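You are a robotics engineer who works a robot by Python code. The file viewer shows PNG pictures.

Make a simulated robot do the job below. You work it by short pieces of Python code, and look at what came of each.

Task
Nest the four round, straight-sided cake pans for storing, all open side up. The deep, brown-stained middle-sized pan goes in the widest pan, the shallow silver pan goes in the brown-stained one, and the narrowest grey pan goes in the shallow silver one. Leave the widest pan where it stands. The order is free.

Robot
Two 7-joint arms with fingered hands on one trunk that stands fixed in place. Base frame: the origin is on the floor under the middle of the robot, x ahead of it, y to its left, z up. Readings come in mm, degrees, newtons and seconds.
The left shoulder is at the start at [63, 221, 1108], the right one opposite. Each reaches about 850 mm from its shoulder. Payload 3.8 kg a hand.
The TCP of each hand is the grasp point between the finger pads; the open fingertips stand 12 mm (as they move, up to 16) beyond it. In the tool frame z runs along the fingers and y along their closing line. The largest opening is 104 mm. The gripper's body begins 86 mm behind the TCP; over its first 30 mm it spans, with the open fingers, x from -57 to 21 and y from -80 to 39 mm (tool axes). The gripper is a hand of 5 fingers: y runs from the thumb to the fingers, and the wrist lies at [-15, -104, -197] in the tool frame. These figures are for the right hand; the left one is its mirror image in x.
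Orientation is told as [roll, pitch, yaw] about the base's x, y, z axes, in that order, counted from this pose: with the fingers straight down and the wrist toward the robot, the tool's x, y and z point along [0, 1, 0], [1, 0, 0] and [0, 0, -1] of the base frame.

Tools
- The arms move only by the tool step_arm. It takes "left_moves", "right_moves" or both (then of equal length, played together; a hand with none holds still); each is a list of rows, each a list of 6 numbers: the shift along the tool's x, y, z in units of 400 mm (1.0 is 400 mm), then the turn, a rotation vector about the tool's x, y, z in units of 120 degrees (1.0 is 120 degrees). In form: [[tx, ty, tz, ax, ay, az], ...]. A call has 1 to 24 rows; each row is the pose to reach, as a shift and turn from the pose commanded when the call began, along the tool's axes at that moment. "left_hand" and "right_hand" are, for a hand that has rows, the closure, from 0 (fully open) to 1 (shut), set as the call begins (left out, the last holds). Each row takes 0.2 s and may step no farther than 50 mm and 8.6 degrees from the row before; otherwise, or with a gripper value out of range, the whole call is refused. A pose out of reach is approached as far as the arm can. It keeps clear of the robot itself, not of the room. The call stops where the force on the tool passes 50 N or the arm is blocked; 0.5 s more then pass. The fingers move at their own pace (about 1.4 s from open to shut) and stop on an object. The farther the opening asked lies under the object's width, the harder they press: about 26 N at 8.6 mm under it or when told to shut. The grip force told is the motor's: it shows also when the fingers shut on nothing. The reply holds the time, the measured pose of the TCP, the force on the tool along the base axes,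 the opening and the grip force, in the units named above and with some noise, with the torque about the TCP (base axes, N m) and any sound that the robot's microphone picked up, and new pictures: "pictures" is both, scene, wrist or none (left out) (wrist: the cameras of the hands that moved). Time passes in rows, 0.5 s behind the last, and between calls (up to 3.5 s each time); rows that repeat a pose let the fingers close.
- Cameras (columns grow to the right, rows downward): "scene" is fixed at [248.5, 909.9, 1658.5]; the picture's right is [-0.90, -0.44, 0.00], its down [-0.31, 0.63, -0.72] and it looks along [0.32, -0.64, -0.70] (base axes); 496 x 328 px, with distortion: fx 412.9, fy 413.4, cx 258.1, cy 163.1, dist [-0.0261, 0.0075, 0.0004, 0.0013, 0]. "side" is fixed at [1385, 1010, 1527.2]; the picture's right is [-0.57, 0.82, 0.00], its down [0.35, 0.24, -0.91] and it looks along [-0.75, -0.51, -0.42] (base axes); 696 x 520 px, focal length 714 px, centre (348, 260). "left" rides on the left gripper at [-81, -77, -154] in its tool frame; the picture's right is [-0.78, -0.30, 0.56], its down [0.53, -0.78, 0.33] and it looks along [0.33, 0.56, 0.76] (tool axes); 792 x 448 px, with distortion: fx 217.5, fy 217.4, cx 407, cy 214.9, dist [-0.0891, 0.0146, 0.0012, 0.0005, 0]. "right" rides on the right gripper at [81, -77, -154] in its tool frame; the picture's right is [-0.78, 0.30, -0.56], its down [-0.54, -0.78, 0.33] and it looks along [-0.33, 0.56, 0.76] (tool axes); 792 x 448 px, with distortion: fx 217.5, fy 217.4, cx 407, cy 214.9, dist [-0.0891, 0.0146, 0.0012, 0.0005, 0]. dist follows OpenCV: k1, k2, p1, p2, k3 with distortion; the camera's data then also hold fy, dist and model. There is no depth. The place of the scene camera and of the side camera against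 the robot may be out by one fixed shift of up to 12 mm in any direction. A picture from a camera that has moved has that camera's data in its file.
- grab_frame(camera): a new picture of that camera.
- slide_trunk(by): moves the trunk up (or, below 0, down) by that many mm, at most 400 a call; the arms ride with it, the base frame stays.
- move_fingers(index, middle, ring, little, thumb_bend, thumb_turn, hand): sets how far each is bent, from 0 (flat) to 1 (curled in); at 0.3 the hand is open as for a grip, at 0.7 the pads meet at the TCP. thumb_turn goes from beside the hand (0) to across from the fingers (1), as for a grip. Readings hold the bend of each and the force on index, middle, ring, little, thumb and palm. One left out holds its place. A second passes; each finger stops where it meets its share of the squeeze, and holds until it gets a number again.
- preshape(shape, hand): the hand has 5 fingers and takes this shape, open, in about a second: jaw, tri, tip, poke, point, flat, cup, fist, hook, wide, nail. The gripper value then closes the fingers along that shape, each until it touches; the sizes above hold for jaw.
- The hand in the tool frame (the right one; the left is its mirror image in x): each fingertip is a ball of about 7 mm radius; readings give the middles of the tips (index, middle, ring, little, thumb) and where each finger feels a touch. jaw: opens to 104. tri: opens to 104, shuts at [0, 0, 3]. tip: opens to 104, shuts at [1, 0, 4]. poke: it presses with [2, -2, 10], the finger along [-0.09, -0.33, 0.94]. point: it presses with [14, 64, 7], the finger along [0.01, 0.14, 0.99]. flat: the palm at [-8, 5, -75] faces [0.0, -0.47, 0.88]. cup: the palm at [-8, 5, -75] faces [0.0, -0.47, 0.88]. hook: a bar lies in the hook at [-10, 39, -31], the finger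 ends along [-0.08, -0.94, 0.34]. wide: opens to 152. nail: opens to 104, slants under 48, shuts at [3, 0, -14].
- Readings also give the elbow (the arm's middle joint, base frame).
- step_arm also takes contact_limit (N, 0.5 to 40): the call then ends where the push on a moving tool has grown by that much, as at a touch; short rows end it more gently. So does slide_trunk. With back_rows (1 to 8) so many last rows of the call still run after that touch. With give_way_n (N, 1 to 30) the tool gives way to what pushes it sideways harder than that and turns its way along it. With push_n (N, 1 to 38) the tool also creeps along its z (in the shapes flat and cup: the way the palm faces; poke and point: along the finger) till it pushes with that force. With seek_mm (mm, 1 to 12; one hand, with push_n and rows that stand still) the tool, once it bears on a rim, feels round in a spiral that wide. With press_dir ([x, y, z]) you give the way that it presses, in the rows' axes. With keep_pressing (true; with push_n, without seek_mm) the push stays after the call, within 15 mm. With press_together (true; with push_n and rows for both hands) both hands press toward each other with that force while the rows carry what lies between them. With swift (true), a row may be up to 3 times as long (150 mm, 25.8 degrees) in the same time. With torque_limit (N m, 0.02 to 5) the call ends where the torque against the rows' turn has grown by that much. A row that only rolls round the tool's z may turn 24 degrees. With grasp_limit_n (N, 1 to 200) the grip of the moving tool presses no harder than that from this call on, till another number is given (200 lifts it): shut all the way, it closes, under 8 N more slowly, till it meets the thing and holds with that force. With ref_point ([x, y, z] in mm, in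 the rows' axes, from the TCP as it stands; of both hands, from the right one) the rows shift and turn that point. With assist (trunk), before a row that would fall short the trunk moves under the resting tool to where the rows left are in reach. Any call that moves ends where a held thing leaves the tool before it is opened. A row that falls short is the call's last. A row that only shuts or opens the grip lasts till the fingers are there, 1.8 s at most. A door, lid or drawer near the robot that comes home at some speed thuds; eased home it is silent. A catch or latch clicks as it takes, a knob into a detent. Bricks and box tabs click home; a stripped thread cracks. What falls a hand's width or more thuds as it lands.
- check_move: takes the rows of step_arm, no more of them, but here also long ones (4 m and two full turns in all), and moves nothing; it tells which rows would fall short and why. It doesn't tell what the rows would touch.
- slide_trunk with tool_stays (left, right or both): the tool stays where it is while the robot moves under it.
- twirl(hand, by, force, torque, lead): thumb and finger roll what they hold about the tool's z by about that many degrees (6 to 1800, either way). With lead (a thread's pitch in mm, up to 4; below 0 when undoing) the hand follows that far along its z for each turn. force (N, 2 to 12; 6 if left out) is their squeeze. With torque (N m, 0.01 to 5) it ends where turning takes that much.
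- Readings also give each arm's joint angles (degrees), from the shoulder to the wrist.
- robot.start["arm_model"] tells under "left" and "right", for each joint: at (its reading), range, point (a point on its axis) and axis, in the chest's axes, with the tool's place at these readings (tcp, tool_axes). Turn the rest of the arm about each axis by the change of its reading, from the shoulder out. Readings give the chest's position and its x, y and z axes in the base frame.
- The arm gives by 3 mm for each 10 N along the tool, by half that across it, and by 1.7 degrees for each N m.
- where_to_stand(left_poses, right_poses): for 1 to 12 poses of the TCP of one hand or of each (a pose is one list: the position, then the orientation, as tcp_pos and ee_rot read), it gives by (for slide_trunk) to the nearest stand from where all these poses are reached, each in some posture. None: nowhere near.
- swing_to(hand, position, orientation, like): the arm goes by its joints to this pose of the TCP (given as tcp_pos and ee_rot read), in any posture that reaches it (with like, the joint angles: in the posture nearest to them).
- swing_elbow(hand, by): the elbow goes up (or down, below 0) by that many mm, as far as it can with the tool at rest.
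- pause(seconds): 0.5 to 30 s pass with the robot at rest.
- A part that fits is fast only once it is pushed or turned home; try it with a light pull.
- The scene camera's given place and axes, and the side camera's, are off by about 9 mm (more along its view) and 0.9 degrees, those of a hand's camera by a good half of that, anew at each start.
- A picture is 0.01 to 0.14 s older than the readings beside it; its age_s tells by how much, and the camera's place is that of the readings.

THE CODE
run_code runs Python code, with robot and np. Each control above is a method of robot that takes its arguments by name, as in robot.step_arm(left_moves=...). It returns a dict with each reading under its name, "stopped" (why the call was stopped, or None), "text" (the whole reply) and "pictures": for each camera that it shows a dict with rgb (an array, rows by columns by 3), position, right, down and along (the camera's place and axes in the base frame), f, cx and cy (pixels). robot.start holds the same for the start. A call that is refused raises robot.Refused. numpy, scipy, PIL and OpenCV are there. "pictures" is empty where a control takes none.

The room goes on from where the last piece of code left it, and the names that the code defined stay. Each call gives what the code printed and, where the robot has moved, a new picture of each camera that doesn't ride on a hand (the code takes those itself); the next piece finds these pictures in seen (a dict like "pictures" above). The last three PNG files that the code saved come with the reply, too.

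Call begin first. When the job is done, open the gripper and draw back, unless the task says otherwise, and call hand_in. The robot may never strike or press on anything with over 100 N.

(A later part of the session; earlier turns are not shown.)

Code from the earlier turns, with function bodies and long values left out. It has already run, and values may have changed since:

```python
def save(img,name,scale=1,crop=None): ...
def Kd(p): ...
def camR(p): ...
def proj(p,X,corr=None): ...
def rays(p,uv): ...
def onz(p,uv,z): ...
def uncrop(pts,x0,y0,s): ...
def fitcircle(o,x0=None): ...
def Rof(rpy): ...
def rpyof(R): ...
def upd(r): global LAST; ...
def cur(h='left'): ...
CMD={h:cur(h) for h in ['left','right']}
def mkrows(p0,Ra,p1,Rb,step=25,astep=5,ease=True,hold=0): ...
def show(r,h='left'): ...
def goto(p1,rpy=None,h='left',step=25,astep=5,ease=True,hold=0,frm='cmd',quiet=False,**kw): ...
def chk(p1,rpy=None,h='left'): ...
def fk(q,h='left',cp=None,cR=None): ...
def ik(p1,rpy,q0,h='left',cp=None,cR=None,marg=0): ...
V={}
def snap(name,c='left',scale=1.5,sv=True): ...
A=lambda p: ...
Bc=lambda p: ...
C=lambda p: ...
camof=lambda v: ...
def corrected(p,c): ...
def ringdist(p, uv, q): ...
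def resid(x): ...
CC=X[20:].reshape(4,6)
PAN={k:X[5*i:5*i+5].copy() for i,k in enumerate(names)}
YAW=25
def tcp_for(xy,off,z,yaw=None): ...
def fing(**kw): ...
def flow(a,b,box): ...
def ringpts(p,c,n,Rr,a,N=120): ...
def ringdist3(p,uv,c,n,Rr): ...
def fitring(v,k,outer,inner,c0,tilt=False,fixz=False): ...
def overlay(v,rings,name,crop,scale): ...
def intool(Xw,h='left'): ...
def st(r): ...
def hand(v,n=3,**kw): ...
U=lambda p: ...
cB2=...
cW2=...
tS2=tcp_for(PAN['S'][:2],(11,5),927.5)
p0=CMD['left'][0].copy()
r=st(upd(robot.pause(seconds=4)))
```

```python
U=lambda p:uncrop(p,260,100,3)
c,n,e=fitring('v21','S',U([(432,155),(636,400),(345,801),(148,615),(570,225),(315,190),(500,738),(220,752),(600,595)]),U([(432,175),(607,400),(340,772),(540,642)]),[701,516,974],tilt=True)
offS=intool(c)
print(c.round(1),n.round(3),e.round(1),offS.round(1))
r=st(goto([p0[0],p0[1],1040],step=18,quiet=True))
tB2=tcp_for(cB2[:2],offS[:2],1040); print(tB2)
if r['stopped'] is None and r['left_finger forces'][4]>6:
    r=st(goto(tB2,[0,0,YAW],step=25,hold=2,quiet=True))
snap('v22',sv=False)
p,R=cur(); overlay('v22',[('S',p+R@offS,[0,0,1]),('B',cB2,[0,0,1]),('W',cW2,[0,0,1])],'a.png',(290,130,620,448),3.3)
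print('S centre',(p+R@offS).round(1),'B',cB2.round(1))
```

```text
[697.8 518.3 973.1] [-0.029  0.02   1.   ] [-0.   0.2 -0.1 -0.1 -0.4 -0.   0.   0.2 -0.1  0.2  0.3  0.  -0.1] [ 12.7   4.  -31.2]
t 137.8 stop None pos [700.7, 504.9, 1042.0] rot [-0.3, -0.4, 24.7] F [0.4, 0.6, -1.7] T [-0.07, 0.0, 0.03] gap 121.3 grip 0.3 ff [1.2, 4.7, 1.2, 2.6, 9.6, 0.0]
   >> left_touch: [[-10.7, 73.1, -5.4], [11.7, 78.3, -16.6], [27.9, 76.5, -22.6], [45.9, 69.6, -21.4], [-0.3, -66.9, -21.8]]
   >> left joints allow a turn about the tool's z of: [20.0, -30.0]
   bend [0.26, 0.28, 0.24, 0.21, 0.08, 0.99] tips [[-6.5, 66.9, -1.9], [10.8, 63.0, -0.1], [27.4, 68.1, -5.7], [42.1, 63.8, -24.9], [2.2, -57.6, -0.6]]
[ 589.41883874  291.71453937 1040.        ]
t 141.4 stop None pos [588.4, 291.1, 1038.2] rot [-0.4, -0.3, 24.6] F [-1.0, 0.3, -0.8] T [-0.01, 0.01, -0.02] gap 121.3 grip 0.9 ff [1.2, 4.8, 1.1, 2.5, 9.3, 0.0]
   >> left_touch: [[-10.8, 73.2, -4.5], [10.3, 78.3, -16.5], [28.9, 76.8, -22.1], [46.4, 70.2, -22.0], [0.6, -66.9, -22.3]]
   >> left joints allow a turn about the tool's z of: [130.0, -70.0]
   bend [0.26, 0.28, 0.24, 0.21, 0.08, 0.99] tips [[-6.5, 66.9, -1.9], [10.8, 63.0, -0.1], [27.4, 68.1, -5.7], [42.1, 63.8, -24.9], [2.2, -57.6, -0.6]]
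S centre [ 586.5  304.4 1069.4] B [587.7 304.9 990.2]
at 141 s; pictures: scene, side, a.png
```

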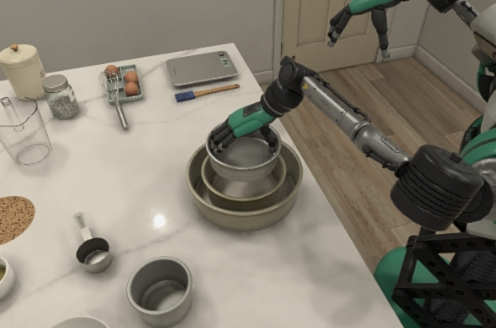

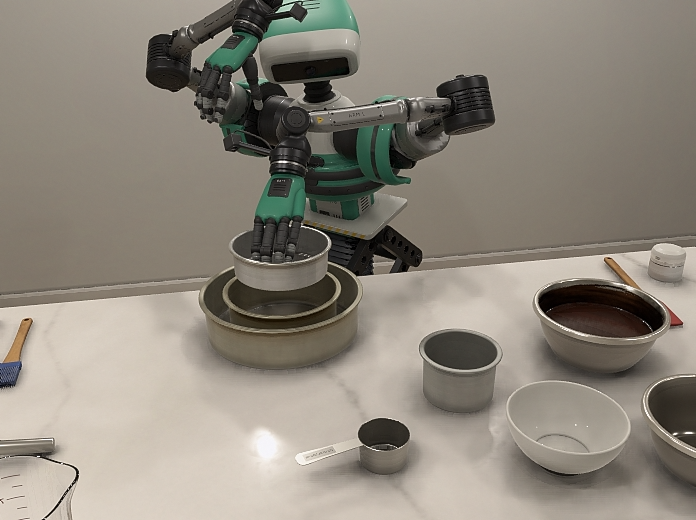

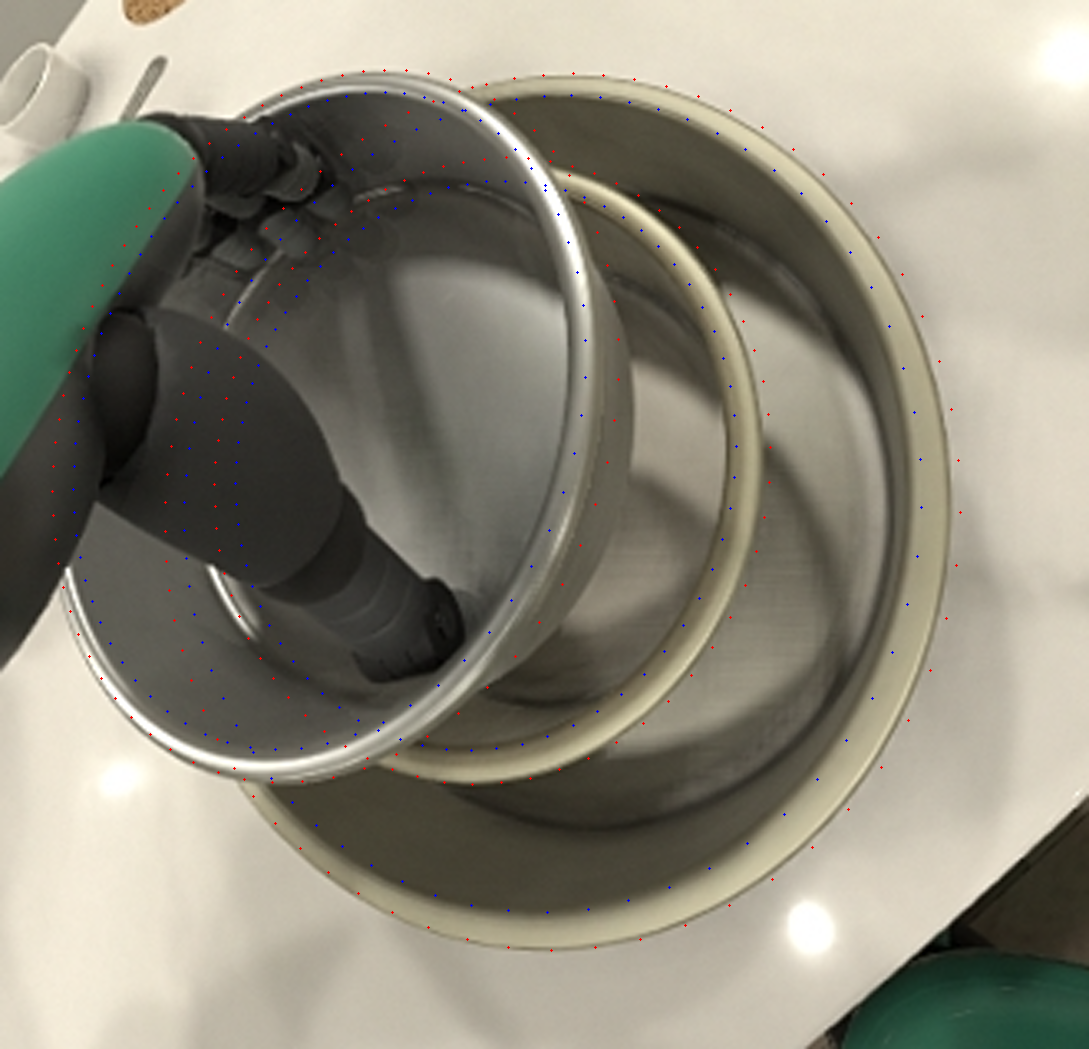

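```python
tB2=tB2+[0.5,1.0,0]
r=st(goto([tB2[0],tB2[1],974],step=4.5,ease=False,hold=1,contact_limit=4,quiet=True))
snap('v23',sv=False)
save(V['v23']['rgb'],'a.png',3.5,(280,110,560,420))
save(robot.grab_frame(camera='scene')['pictures']['scene']['rgb'],'b.png',6,(175,110,315,240))
```

```text
t 145.0 stop None pos [587.9, 295.1, 972.5] rot [-0.3, -0.2, 24.6] F [0.5, 0.6, -1.5] T [-0.02, 0.03, -0.01] gap 121.3 grip 0.4 ff [1.3, 4.8, 1.1, 2.4, 9.2, 0.0]
   >> left_touch: [[-9.3, 73.5, -5.1], [11.4, 77.3, -15.7], [29.1, 76.1, -22.3], [45.8, 69.4, -22.7], [0.4, -66.7, -21.8]]
   >> left joints allow a turn about the tool's z of: [140.0, -70.0]
   bend [0.26, 0.28, 0.24, 0.21, 0.08, 0.99] tips [[-6.5, 66.9, -1.9], [10.8, 63.0, -0.1], [27.4, 68.1, -5.7], [42.1, 63.8, -24.9], [2.2, -57.6, -0.6]]
at 145 s; pictures: scene, side, a.png, b.png
```

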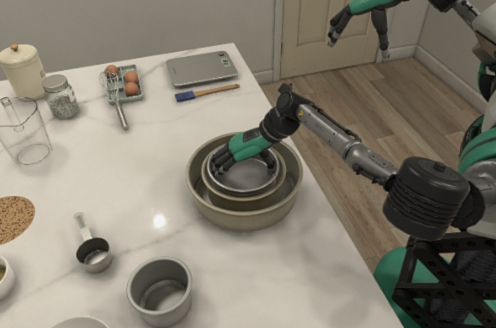

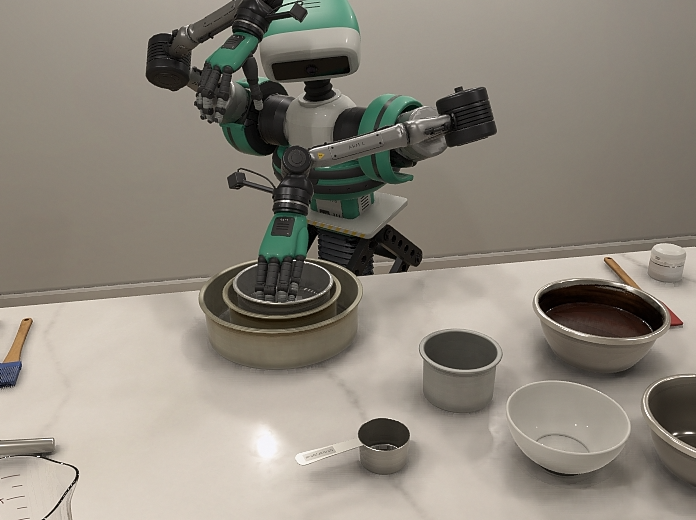

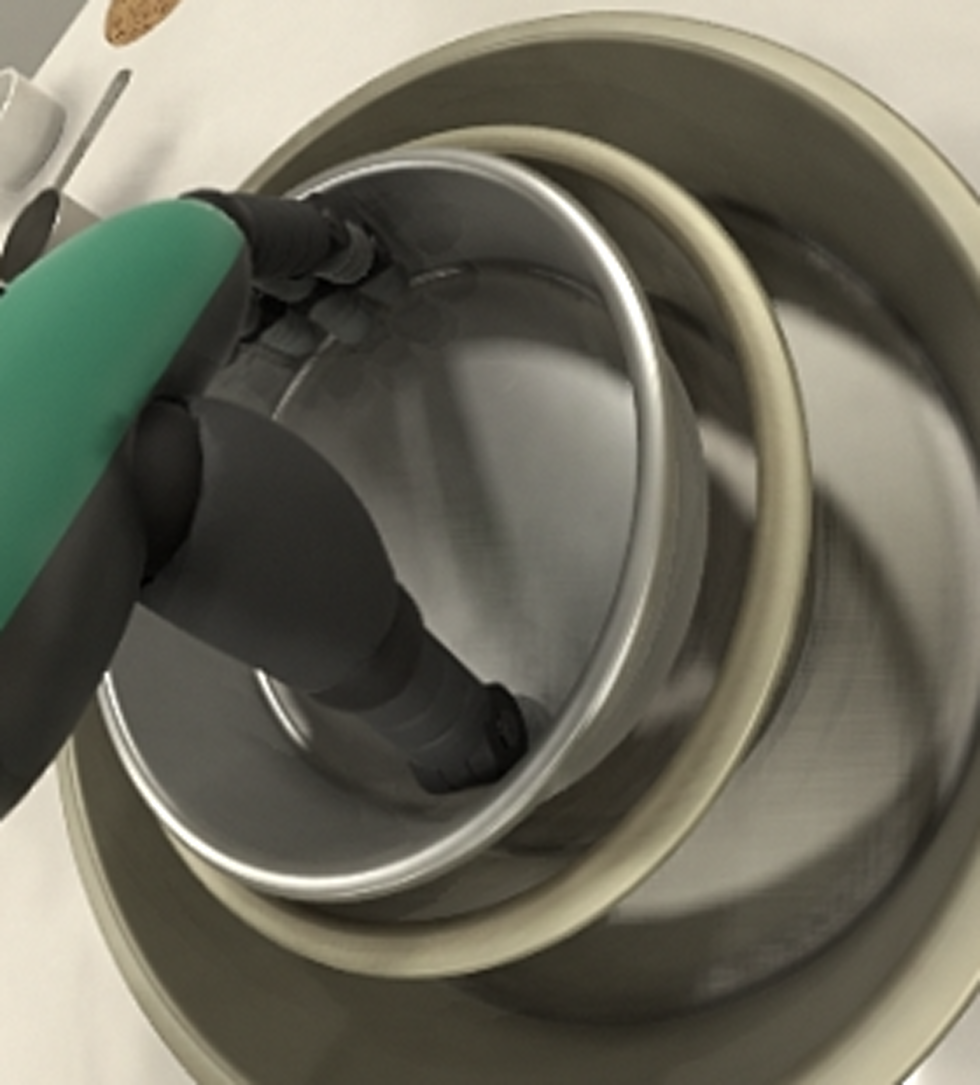

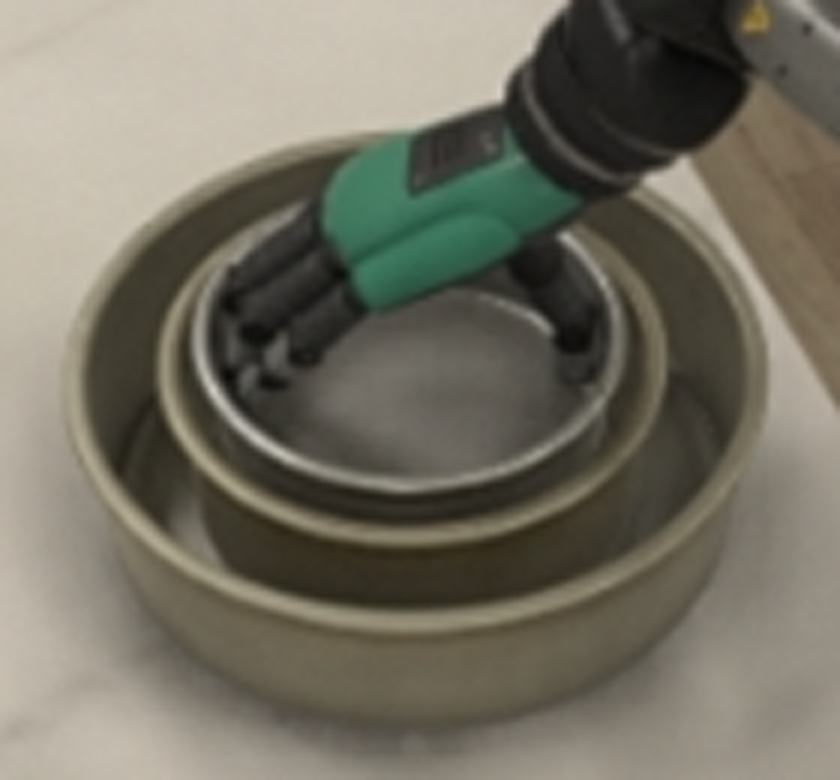

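```python
U=lambda p:uncrop(p,280,110,3.5)
cb,n,e=fitring('v23','B',U([(510,124),(811,490),(410,978),(700,202),(770,308),(660,880),(230,907),(740,765)]),U([(758,490),(410,924),(690,242),(640,825)]),cB2)
print(cb.round(1),e.round(1))
cs,n,e=fitring('v23','S',U([(435,148),(668,420),(335,901),(103,690),(600,238),(510,833),(190,848),(620,680)]),U([(435,171),(637,420),(330,868),(560,715)]),cB2+[0,0,15],tilt=True)
print(cs.round(1),n.round(3),e.round(1),(cs-cb).round(1))
overlay('v23',[('S',cs,n),('B',cb,[0,0,1])],'a.png',(280,110,560,420),3.5)
```

```text
[588.6 304.7 988.7] [ 0.1 -0.4  0.2  0.1 -0.7  1.2 -0.2 -0.  -0.9 -0.5  1.2  1.5]
[ 586.9  308.8 1004.2] [-0.034  0.018  1.   ] [-0.1  0.  -0.2 -0.1 -0.3  0.3  0.2 -0.2  0.2  0.5  0.  -0.1] [-1.7  4.2 15.5]
at 145 s; pictures: a.png
```

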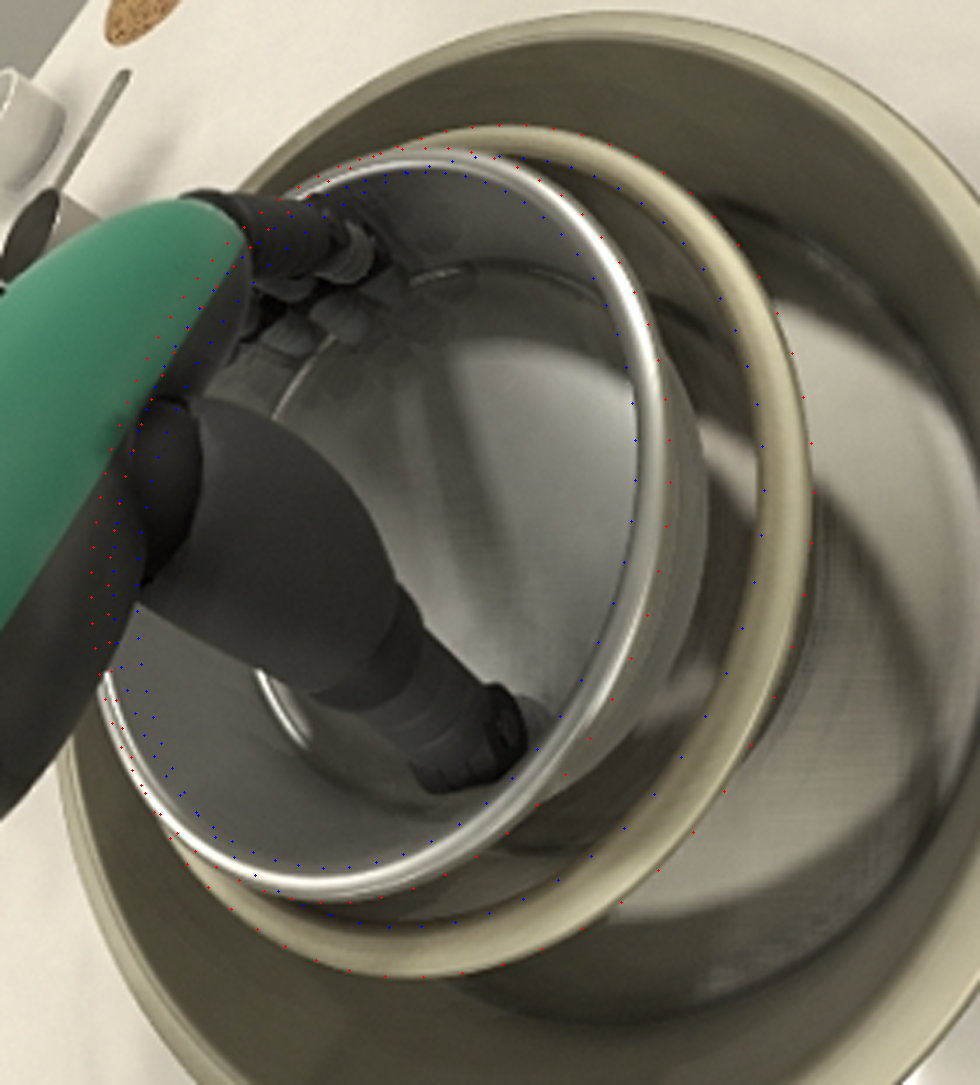

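```python
t=CMD['left'][0]+[1.3,-3.5,0]
r=st(goto(t,step=2,hold=1,quiet=True))
r=st(goto([t[0],t[1],930],step=1.9,ease=False,contact_limit=4,quiet=True))
snap('v24',sv=False)
save(V['v24']['rgb'],'a.png',3.5,(280,110,560,420))
```

```text
t 145.8 stop None pos [590.2, 289.4, 971.8] rot [-0.4, -0.3, 24.6] F [-0.3, -0.3, -0.6] T [0.0, -0.02, 0.0] gap 121.3 grip 0.5 ff [1.3, 4.7, 1.1, 2.4, 9.3, 0.0]
   >> left_touch: [[-9.3, 73.3, -4.5], [11.1, 78.1, -15.9], [29.5, 76.0, -21.9], [45.5, 70.4, -21.9], [-0.2, -67.0, -21.8]]
   >> left joints allow a turn about the tool's z of: [140.0, -70.0]
   bend [0.26, 0.28, 0.24, 0.21, 0.08, 0.99] tips [[-6.5, 66.9, -1.9], [10.8, 63.0, -0.1], [27.4, 68.1, -5.7], [42.1, 63.8, -24.9], [2.2, -57.6, -0.6]]
t 151.2 stop stopped in row 24 (left hand): the force on the tool changed by as much as was asked; the commanded pose now lies on the row's line, as far along as the tool got pos [590.5, 288.4, 934.0] rot [-0.3, -0.3, 24.6] F [-0.4, -0.1, -1.1] T [-0.06, 0.04, 0.02] gap 121.3 grip 0.4 ff [1.8, 5.0, 0.9, 2.4, 9.8, 0.0]
   >> left_touch: [[-9.7, 73.3, -4.2], [10.9, 78.2, -15.4], [28.9, 76.3, -21.9], [45.4, 69.4, -22.2], [0.5, -66.5, -22.3]]
   >> left joints allow a turn about the tool's z of: [140.0, -70.0]
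   >> stopped in row 24 (left hand): the force on the tool changed by as much as was asked; the commanded pose now lies on the row's line, as far along as the tool got
   bend [0.27, 0.28, 0.24, 0.21, 0.08, 0.99] tips [[-6.2, 66.5, -1.9], [10.0, 62.9, 0.2], [27.4, 68.1, -5.7], [42.1, 63.8, -24.9], [2.2, -57.6, -0.6]]
at 151 s; pictures: scene, side, a.png
```

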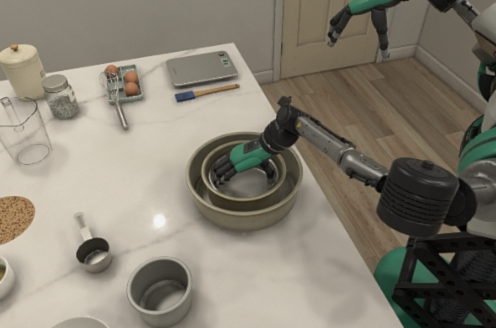

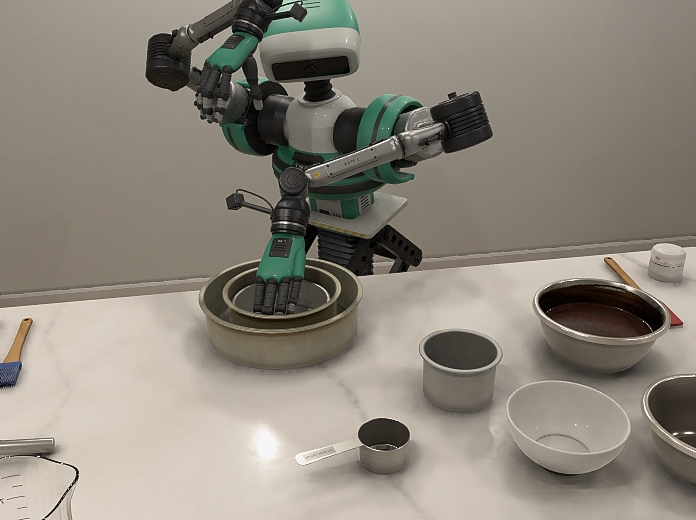

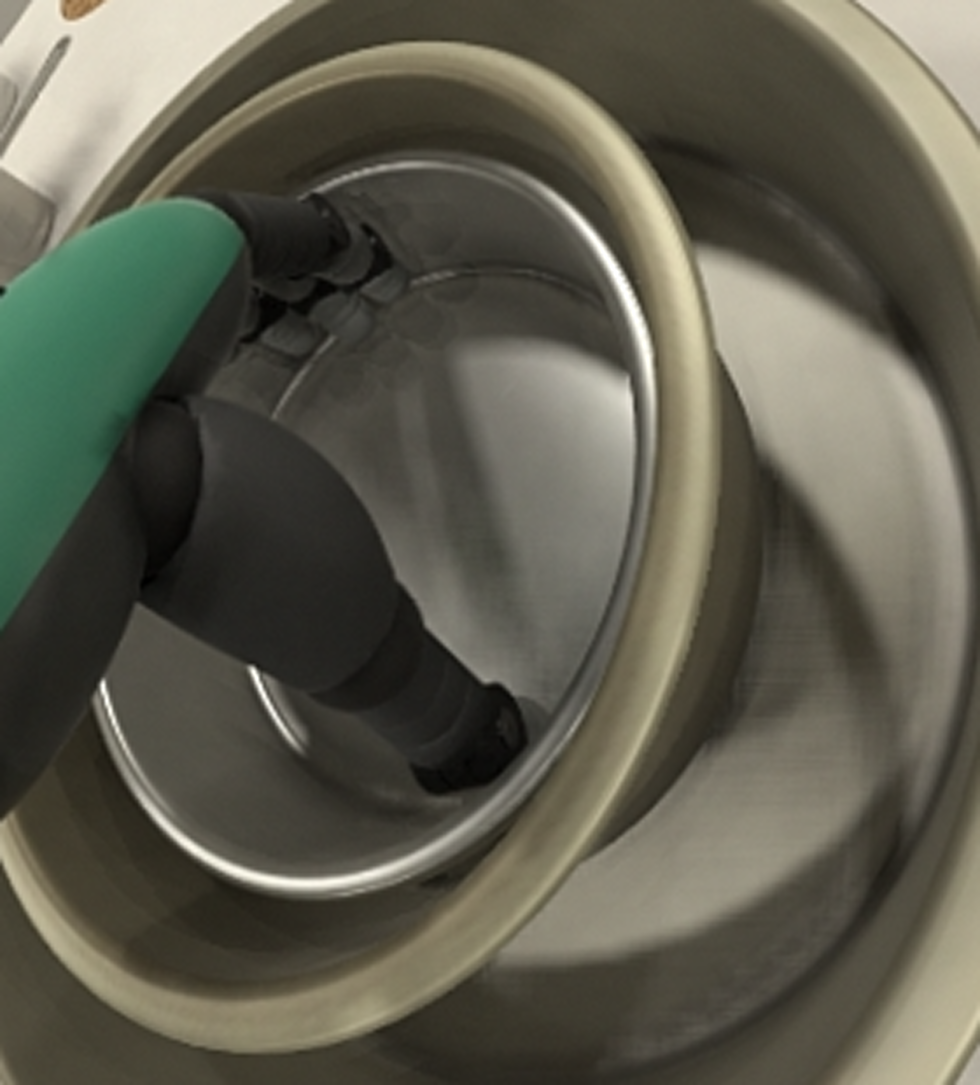

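```python
r=hand(0.34,n=3)
r=st(upd(robot.pause(seconds=0.6)))
CMD['left']=cur(); p1=CMD['left'][0].copy()
if max(r['left_finger forces'])<1.5:
    r=st(goto([p1[0],p1[1],p1[2]+25],[0,0,YAW],step=6,quiet=True))
    r=st(goto([p1[0],p1[1],1065],[0,0,YAW],step=18,hold=1,quiet=True))
snap('v25',sv=False); save(V['v25']['rgb'],'a.png',4,(340,150,600,420))
```

```text
t 152.2 stop stopped in row 1 (left hand): the held thing left the tool; the commanded pose is now the measured one pos [591.0, 288.5, 934.3] rot [-0.3, -0.3, 24.6] F [-0.8, 0.1, 0.3] T [-0.03, 0.01, -0.02] gap 96.3 grip 21.3 ff [0.0, 0.1, 0.0, 0.0, 0.2, 0.0]
   >> left joints allow a turn about the tool's z of: [140.0, -70.0]
   >> stopped in row 1 (left hand): the held thing left the tool; the commanded pose is now the measured one
   bend [0.34, 0.34, 0.32, 0.31, 0.33, 0.98] tips [[-6.6, 52.1, 4.7], [11.6, 54.1, 4.3], [27.0, 56.6, 1.0], [43.5, 55.7, -18.2], [-0.5, -49.0, 5.2]]
t 152.8 stop None pos [591.0, 290.0, 933.2] rot [-0.3, -0.3, 24.6] F [-0.4, -0.3, -0.3] T [0.0, 0.03, -0.02] gap 97.2 grip 0.1 ff [0.0, 0.0, 0.0, 0.1, 0.1, 0.0]
   bend [0.32, 0.32, 0.32, 0.31, 0.15, 0.97] tips [[-6.8, 57.2, 3.0], [10.5, 57.0, 4.7], [27.0, 56.6, 1.0], [43.5, 55.7, -18.2], [0.7, -61.1, 0.9]]
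t 154.7 stop None pos [589.8, 289.6, 959.6] rot [0.1, -0.4, 25.3] F [0.4, -0.6, 0.4] T [0.04, -0.02, 0.01] gap 96.3 grip 0.0 ff [0.0, 0.1, 0.0, 0.0, 0.1, 0.0]
   >> left joints allow a turn about the tool's z of: [140.0, -70.0]
   bend [0.32, 0.32, 0.32, 0.31, 0.12, 0.98] tips [[-6.8, 57.2, 3.0], [10.5, 57.0, 4.7], [27.0, 56.6, 1.0], [43.5, 55.7, -18.2], [0.0, -57.5, 2.3]]
t 157.1 stop None pos [591.9, 290.5, 1065.8] rot [0.2, -0.2, 25.1] F [0.2, -0.1, 0.1] T [0.01, 0.0, 0.01] gap 96.3 grip 0.1 ff [0.0, 0.0, 0.1, 0.0, 0.1, 0.0]
   >> left joints allow a turn about the tool's z of: [120.0, -60.0]
   bend [0.32, 0.32, 0.32, 0.31, 0.12, 0.98] tips [[-6.8, 57.2, 3.0], [10.5, 57.0, 4.7], [27.0, 56.6, 1.0], [43.5, 55.7, -18.2], [0.0, -57.5, 2.3]]
at 157 s; pictures: scene, side, a.png
```

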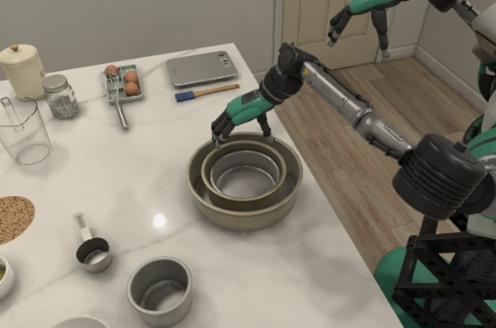

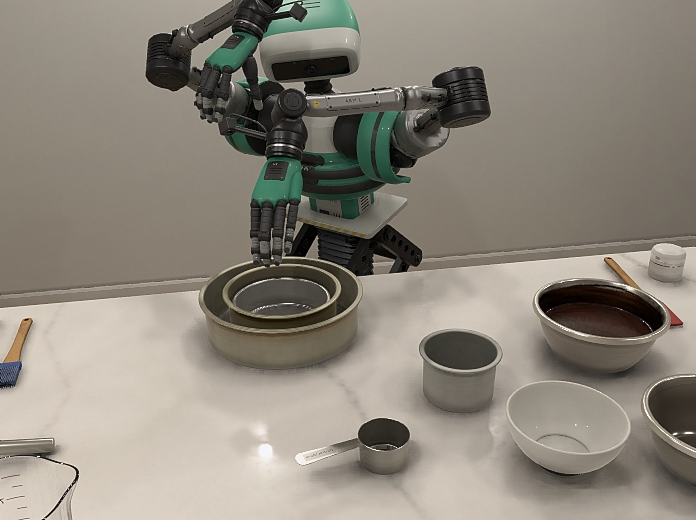

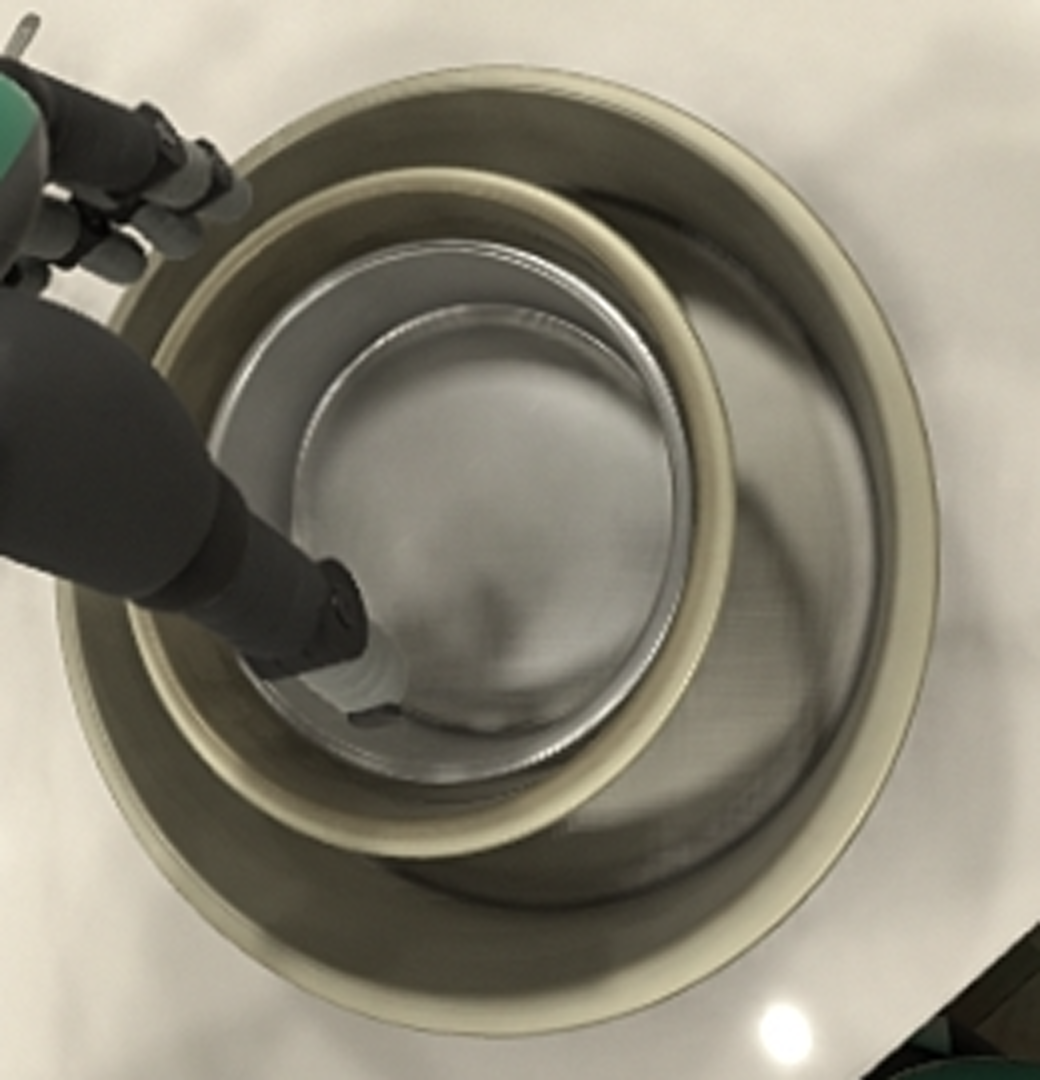

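```python
U=lambda p:uncrop(p,340,150,4)
cS2,n,e=fitring('v25','S',U([(455,238),(692,495),(440,786),(290,305),(620,302),(600,727),(290,732),(212,430)]),U([(455,257),(673,495)]),[588,304,967],tilt=True)
print(cS2.round(1),n.round(3),e.round(1))
cB3,n,e=fitring('v25','B',U([(440,165),(736,500),(415,858),(250,231),(660,267),(640,760),(220,780),(152,365)]),U([(440,192),(697,500),(415,820)]),[588,304,989])
print(cB3.round(1),e.round(1))
tG=tcp_for(PAN['G'][:2],(5,0),1050); print(tG)
r=st(goto([tG[0],tG[1],1065],[0,0,YAW],step=35,left_hand=0.03,quiet=True))
r=st(goto([tG[0],tG[1],1030],step=12,hold=2,quiet=True)); print(r['left_joint angles'],r['left_elbow'])
snap('v26',sv=False)
overlay('v26',[('G',PAN['G'][:3],[0,0,1])],'a.png',(250,100,600,440),3)
sdp=corrected(V['sd'],CC[2])
print('white bowl rim',onz(sdp,[(507,412),(630,428),(565,381),(570,455)],975).round())
```

```text
[585.3 302.2 969.8] [0.037 0.014 1.   ] [ 0.1 -1.  -0.2  0.1  1.4  0.6  0.  -0.  -0.7 -0. ]
[586.3 305.5 990.3] [ 0.  -0.2 -0.   0.5  1.5  0.5  0.4 -0.8 -0.4 -0.6 -0.5]
[ 590.3973316   629.84704679 1050.        ]
t 160.6 stop None pos [590.0, 629.8, 1068.1] rot [0.1, -0.1, 25.1] F [0.6, 0.5, -1.0] T [-0.02, 0.02, 0.0] gap 147.0 grip 0.1 ff [0.0, 0.0, 0.1, 0.1, 0.0, 0.1]
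   >> left joints allow a turn about the tool's z of: [20.0, -70.0]
   bend [0.16, 0.18, 0.14, 0.05, 0.0, 1.0] tips [[-5.9, 80.1, -11.8], [11.2, 81.0, -11.5], [28.1, 81.9, -14.7], [43.7, 73.9, -33.1], [0.2, -81.5, -13.5]]
t 162.1 stop None pos [589.2, 629.2, 1032.0] rot [0.1, -0.1, 25.1] F [0.6, 0.0, -0.4] T [0.05, -0.03, 0.01] gap 147.0 grip 0.1 ff [0.0, 0.0, 0.0, 0.1, 0.0, 0.0]
   >> left joints allow a turn about the tool's z of: [30.0, -70.0]
   bend [0.16, 0.18, 0.14, 0.05, 0.0, 1.0] tips [[-5.9, 80.1, -11.8], [11.2, 81.0, -11.5], [28.1, 81.9, -14.7], [43.7, 73.9, -33.1], [0.2, -81.5, -13.5]]
[-38.6, 115.1, 48.1, 53.3, 99.3, -59.6, 9.7] [185.5, 472.6, 1186.0]
white bowl rim [[675. 744. 975.]
 [621. 880. 975.]
 [568. 780. 975.]
 [710. 837. 975.]]
at 162 s; pictures: scene, side, a.png
```

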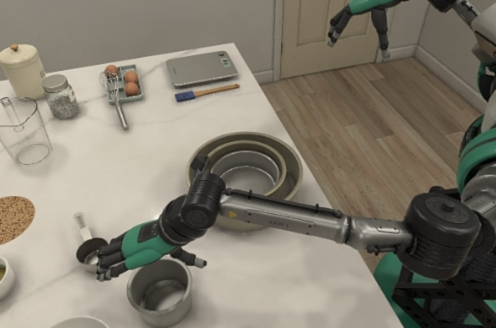

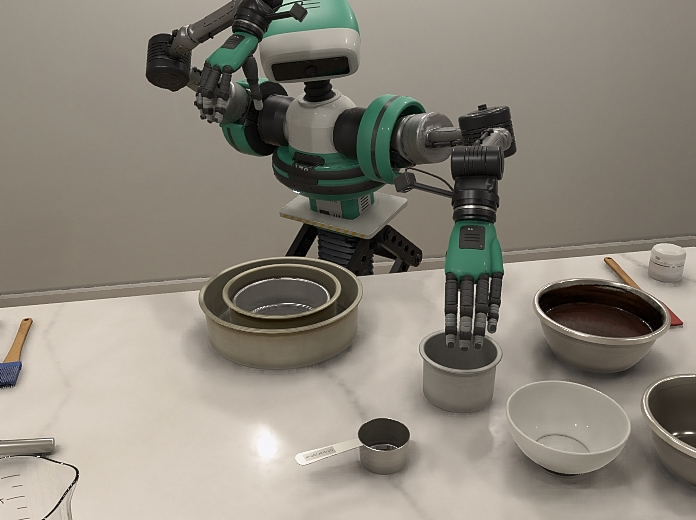

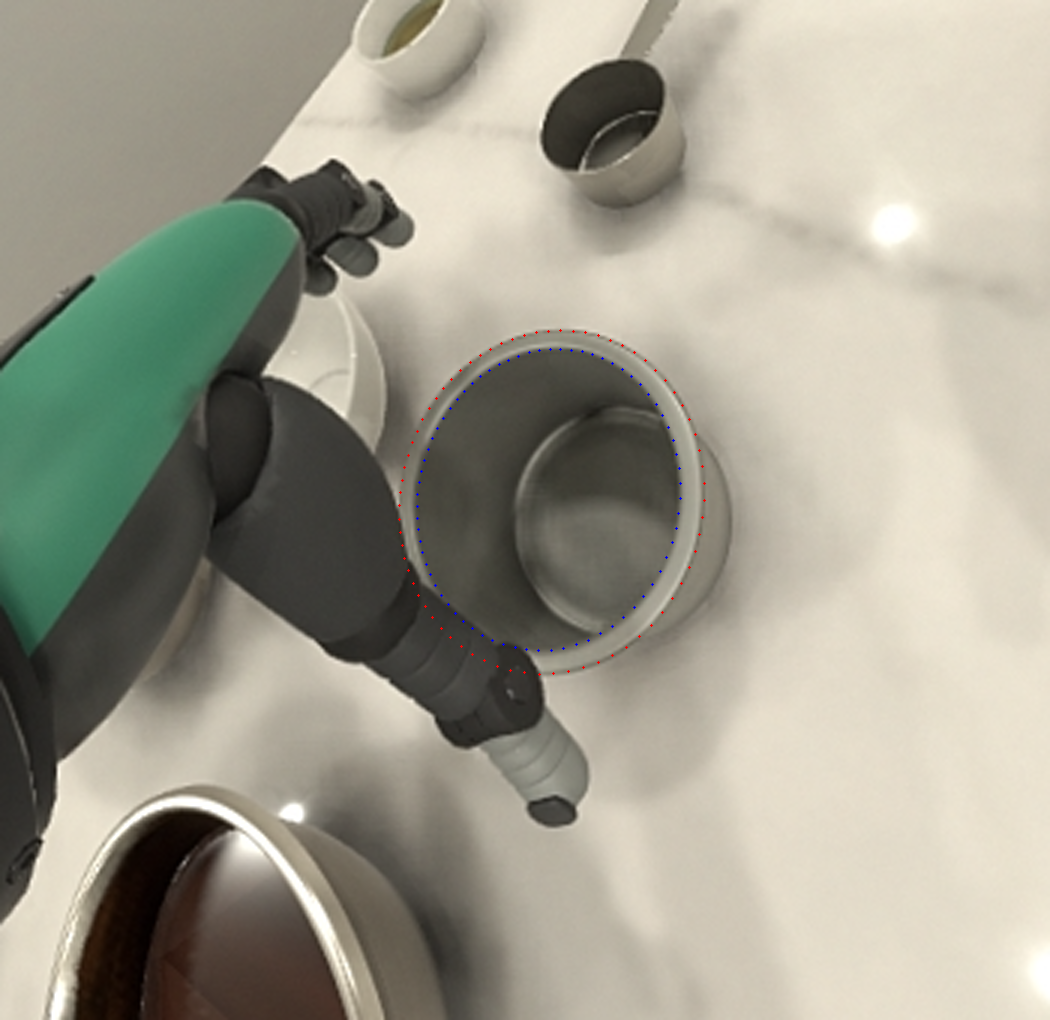

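```python
r=st(goto([tG[0],tG[1],973],step=5,ease=False,hold=1,contact_limit=4,quiet=True))
if r['stopped'] is None:
    r=hand(0.16,n=2)
    r=hand(0.5,n=6,grasp_limit_n=12)
    r=st(upd(robot.pause(seconds=1)))
snap('v27',sv=False); save(V['v27']['rgb'],'a.png',4,(290,130,540,390))
save(robot.grab_frame(camera='side')['pictures']['side']['rgb'],'b.png',5,(390,270,530,430))
```

```text
t 165.0 stop None pos [590.6, 629.3, 974.4] rot [0.1, -0.1, 25.1] F [0.7, 0.6, 0.3] T [0.0, 0.03, 0.01] gap 147.0 grip 0.0 ff [0.1, 0.0, 0.0, 0.0, 0.1, 0.0]
   >> left joints allow a turn about the tool's z of: [30.0, -80.0]
   bend [0.16, 0.18, 0.14, 0.05, 0.0, 1.0] tips [[-5.9, 80.1, -11.8], [11.2, 81.0, -11.5], [28.1, 81.9, -14.7], [43.7, 73.9, -33.1], [0.2, -81.5, -13.5]]
t 166.5 stop None pos [590.8, 629.2, 974.6] rot [0.1, -0.2, 25.1] F [-0.2, -0.4, 0.9] T [0.03, -0.01, -0.04] gap 126.9 grip 0.0 ff [0.0, 0.0, 0.0, 0.0, 0.1, 0.0]
   >> left joints allow a turn about the tool's z of: [30.0, -80.0]
   bend [0.23, 0.24, 0.22, 0.17, 0.0, 1.0] tips [[-5.6, 71.4, -4.6], [10.8, 71.8, -2.7], [26.5, 73.1, -7.1], [42.7, 66.9, -26.2], [-0.3, -71.8, -4.8]]
t 168.4 stop None pos [589.8, 628.0, 977.6] rot [-0.1, 0.1, 25.2] F [0.8, -0.4, 3.3] T [-0.16, 0.12, 0.04] gap 109.2 grip 11.9 ff [10.1, 3.4, 3.8, 0.0, 16.5, 0.1]
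   >> left_touch: [[-6.0, 56.9, -9.5], [10.6, 57.8, -6.0], [26.0, 55.7, -5.9], -, [-1.9, -58.1, -9.2]]
   >> left joints allow a turn about the tool's z of: [30.0, -80.0]
   bend [0.27, 0.29, 0.31, 0.34, 0.36, 0.97] tips [[-7.2, 65.2, 0.4], [10.6, 60.3, 2.2], [27.7, 59.7, -0.1], [42.3, 54.1, -17.2], [-0.2, -64.8, -1.2]]
t 169.4 stop None pos [589.8, 627.8, 977.8] rot [-0.1, 0.2, 25.2] F [0.3, -0.3, 3.2] T [-0.12, 0.18, -0.01] gap 108.8 grip 12.6 ff [10.2, 3.6, 4.3, 0.1, 17.2, 0.1]
   >> left_touch: [[-6.9, 56.7, -9.6], [11.5, 58.9, -5.7], [27.0, 55.6, -5.5], -, [0.1, -58.3, -9.3]]
   bend [0.27, 0.29, 0.31, 0.33, 0.36, 0.97] tips [[-7.2, 65.2, 0.4], [10.6, 60.3, 2.2], [27.7, 59.7, -0.1], [42.3, 54.1, -17.2], [1.7, -64.7, -1.1]]
at 169 s; pictures: scene, side, a.png, b.png
```

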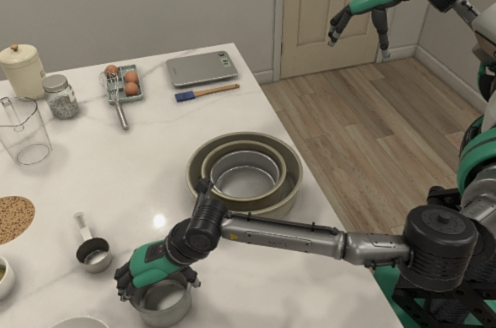

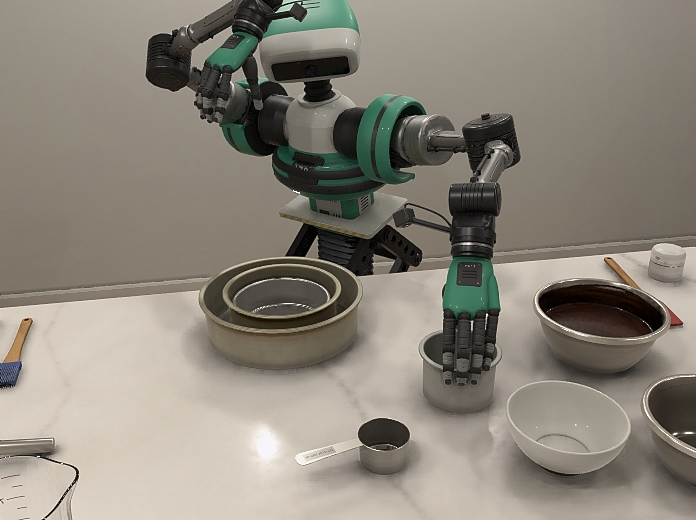

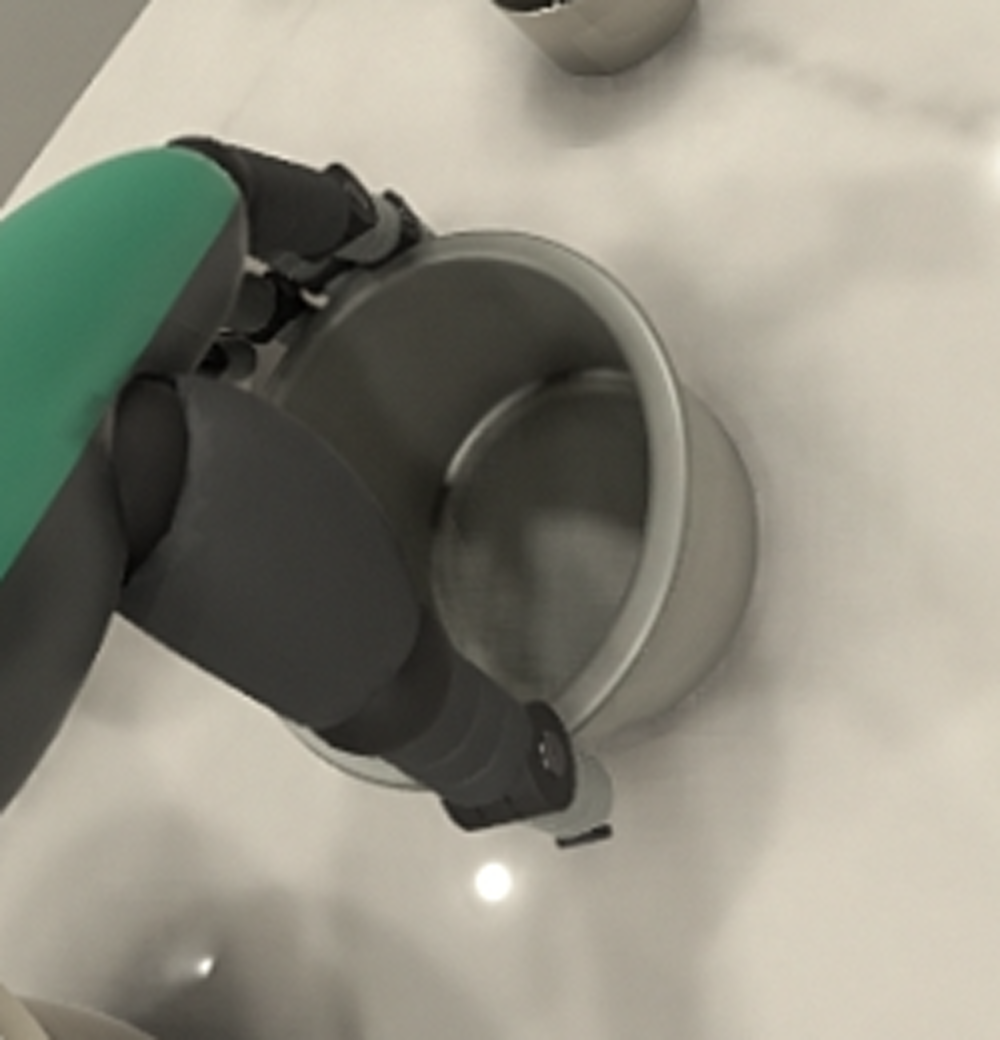

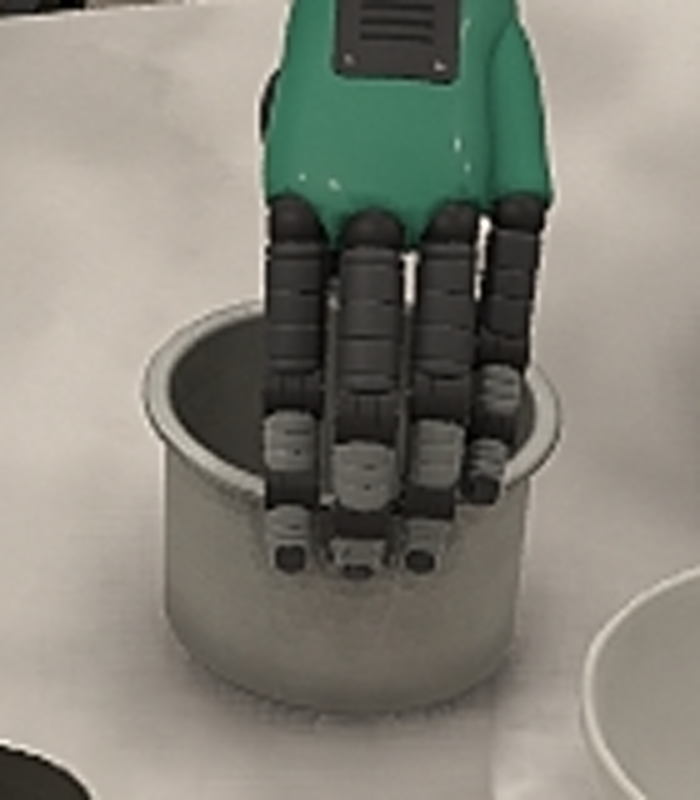

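```python
p0=CMD['left'][0].copy()
r=st(goto(p0+[0,0,19],[0,0,YAW],step=3,hold=2,quiet=True))
snap('v28',sv=False)
r=st(upd(robot.pause(seconds=3)))
snap('v29',sv=False); save(V['v29']['rgb'],'a.png',4,(290,130,540,390))
for a,b in [('v27','v28'),('v28','v29')]:
    print(flow(a,b,(400,180,440,205)),flow(a,b,(440,220,470,290)),flow(a,b,(395,218,445,270)))
```

```text
t 171.7 stop stopped in row 10 (left hand): the held thing left the tool; the commanded pose is now the measured one pos [588.6, 629.9, 992.8] rot [0.1, -0.2, 25.2] F [0.1, 0.0, 0.2] T [0.0, 0.04, -0.01] gap 53.3 grip 12.2 ff [0.3, 0.0, 0.1, 0.1, 0.0, 0.1]
   >> left_touch: [[-3.4, 28.5, 6.4], -, -, -, -]
   >> left joints allow a turn about the tool's z of: [30.0, -70.0]
   >> stopped in row 10 (left hand): the held thing left the tool; the commanded pose is now the measured one
   bend [0.49, 0.45, 0.34, 0.46, 0.48, 1.0] tips [[-6.0, 33.7, 3.4], [10.9, 39.2, 3.1], [27.0, 53.8, 1.0], [42.4, 41.1, -12.6], [-0.5, -26.6, 2.4]]
t 174.8 stop None pos [588.5, 629.9, 992.8] rot [0.1, -0.2, 25.2] F [-0.7, 0.2, -0.1] T [-0.02, 0.02, 0.01] gap 76.1 grip 0.1 ff [0.0, 0.0, 0.1, 0.0, 0.1, 0.0]
   bend [0.41, 0.41, 0.41, 0.44, 0.41, 0.99] tips [[-5.3, 45.4, 3.4], [11.4, 45.0, 3.1], [26.9, 44.8, -0.1], [42.2, 43.2, -13.5], [-0.6, -46.2, 3.0]]
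None [10.87 27.  ] None
None [0.39 3.78] [0.98 3.84]
at 175 s; pictures: scene, side, a.png
```

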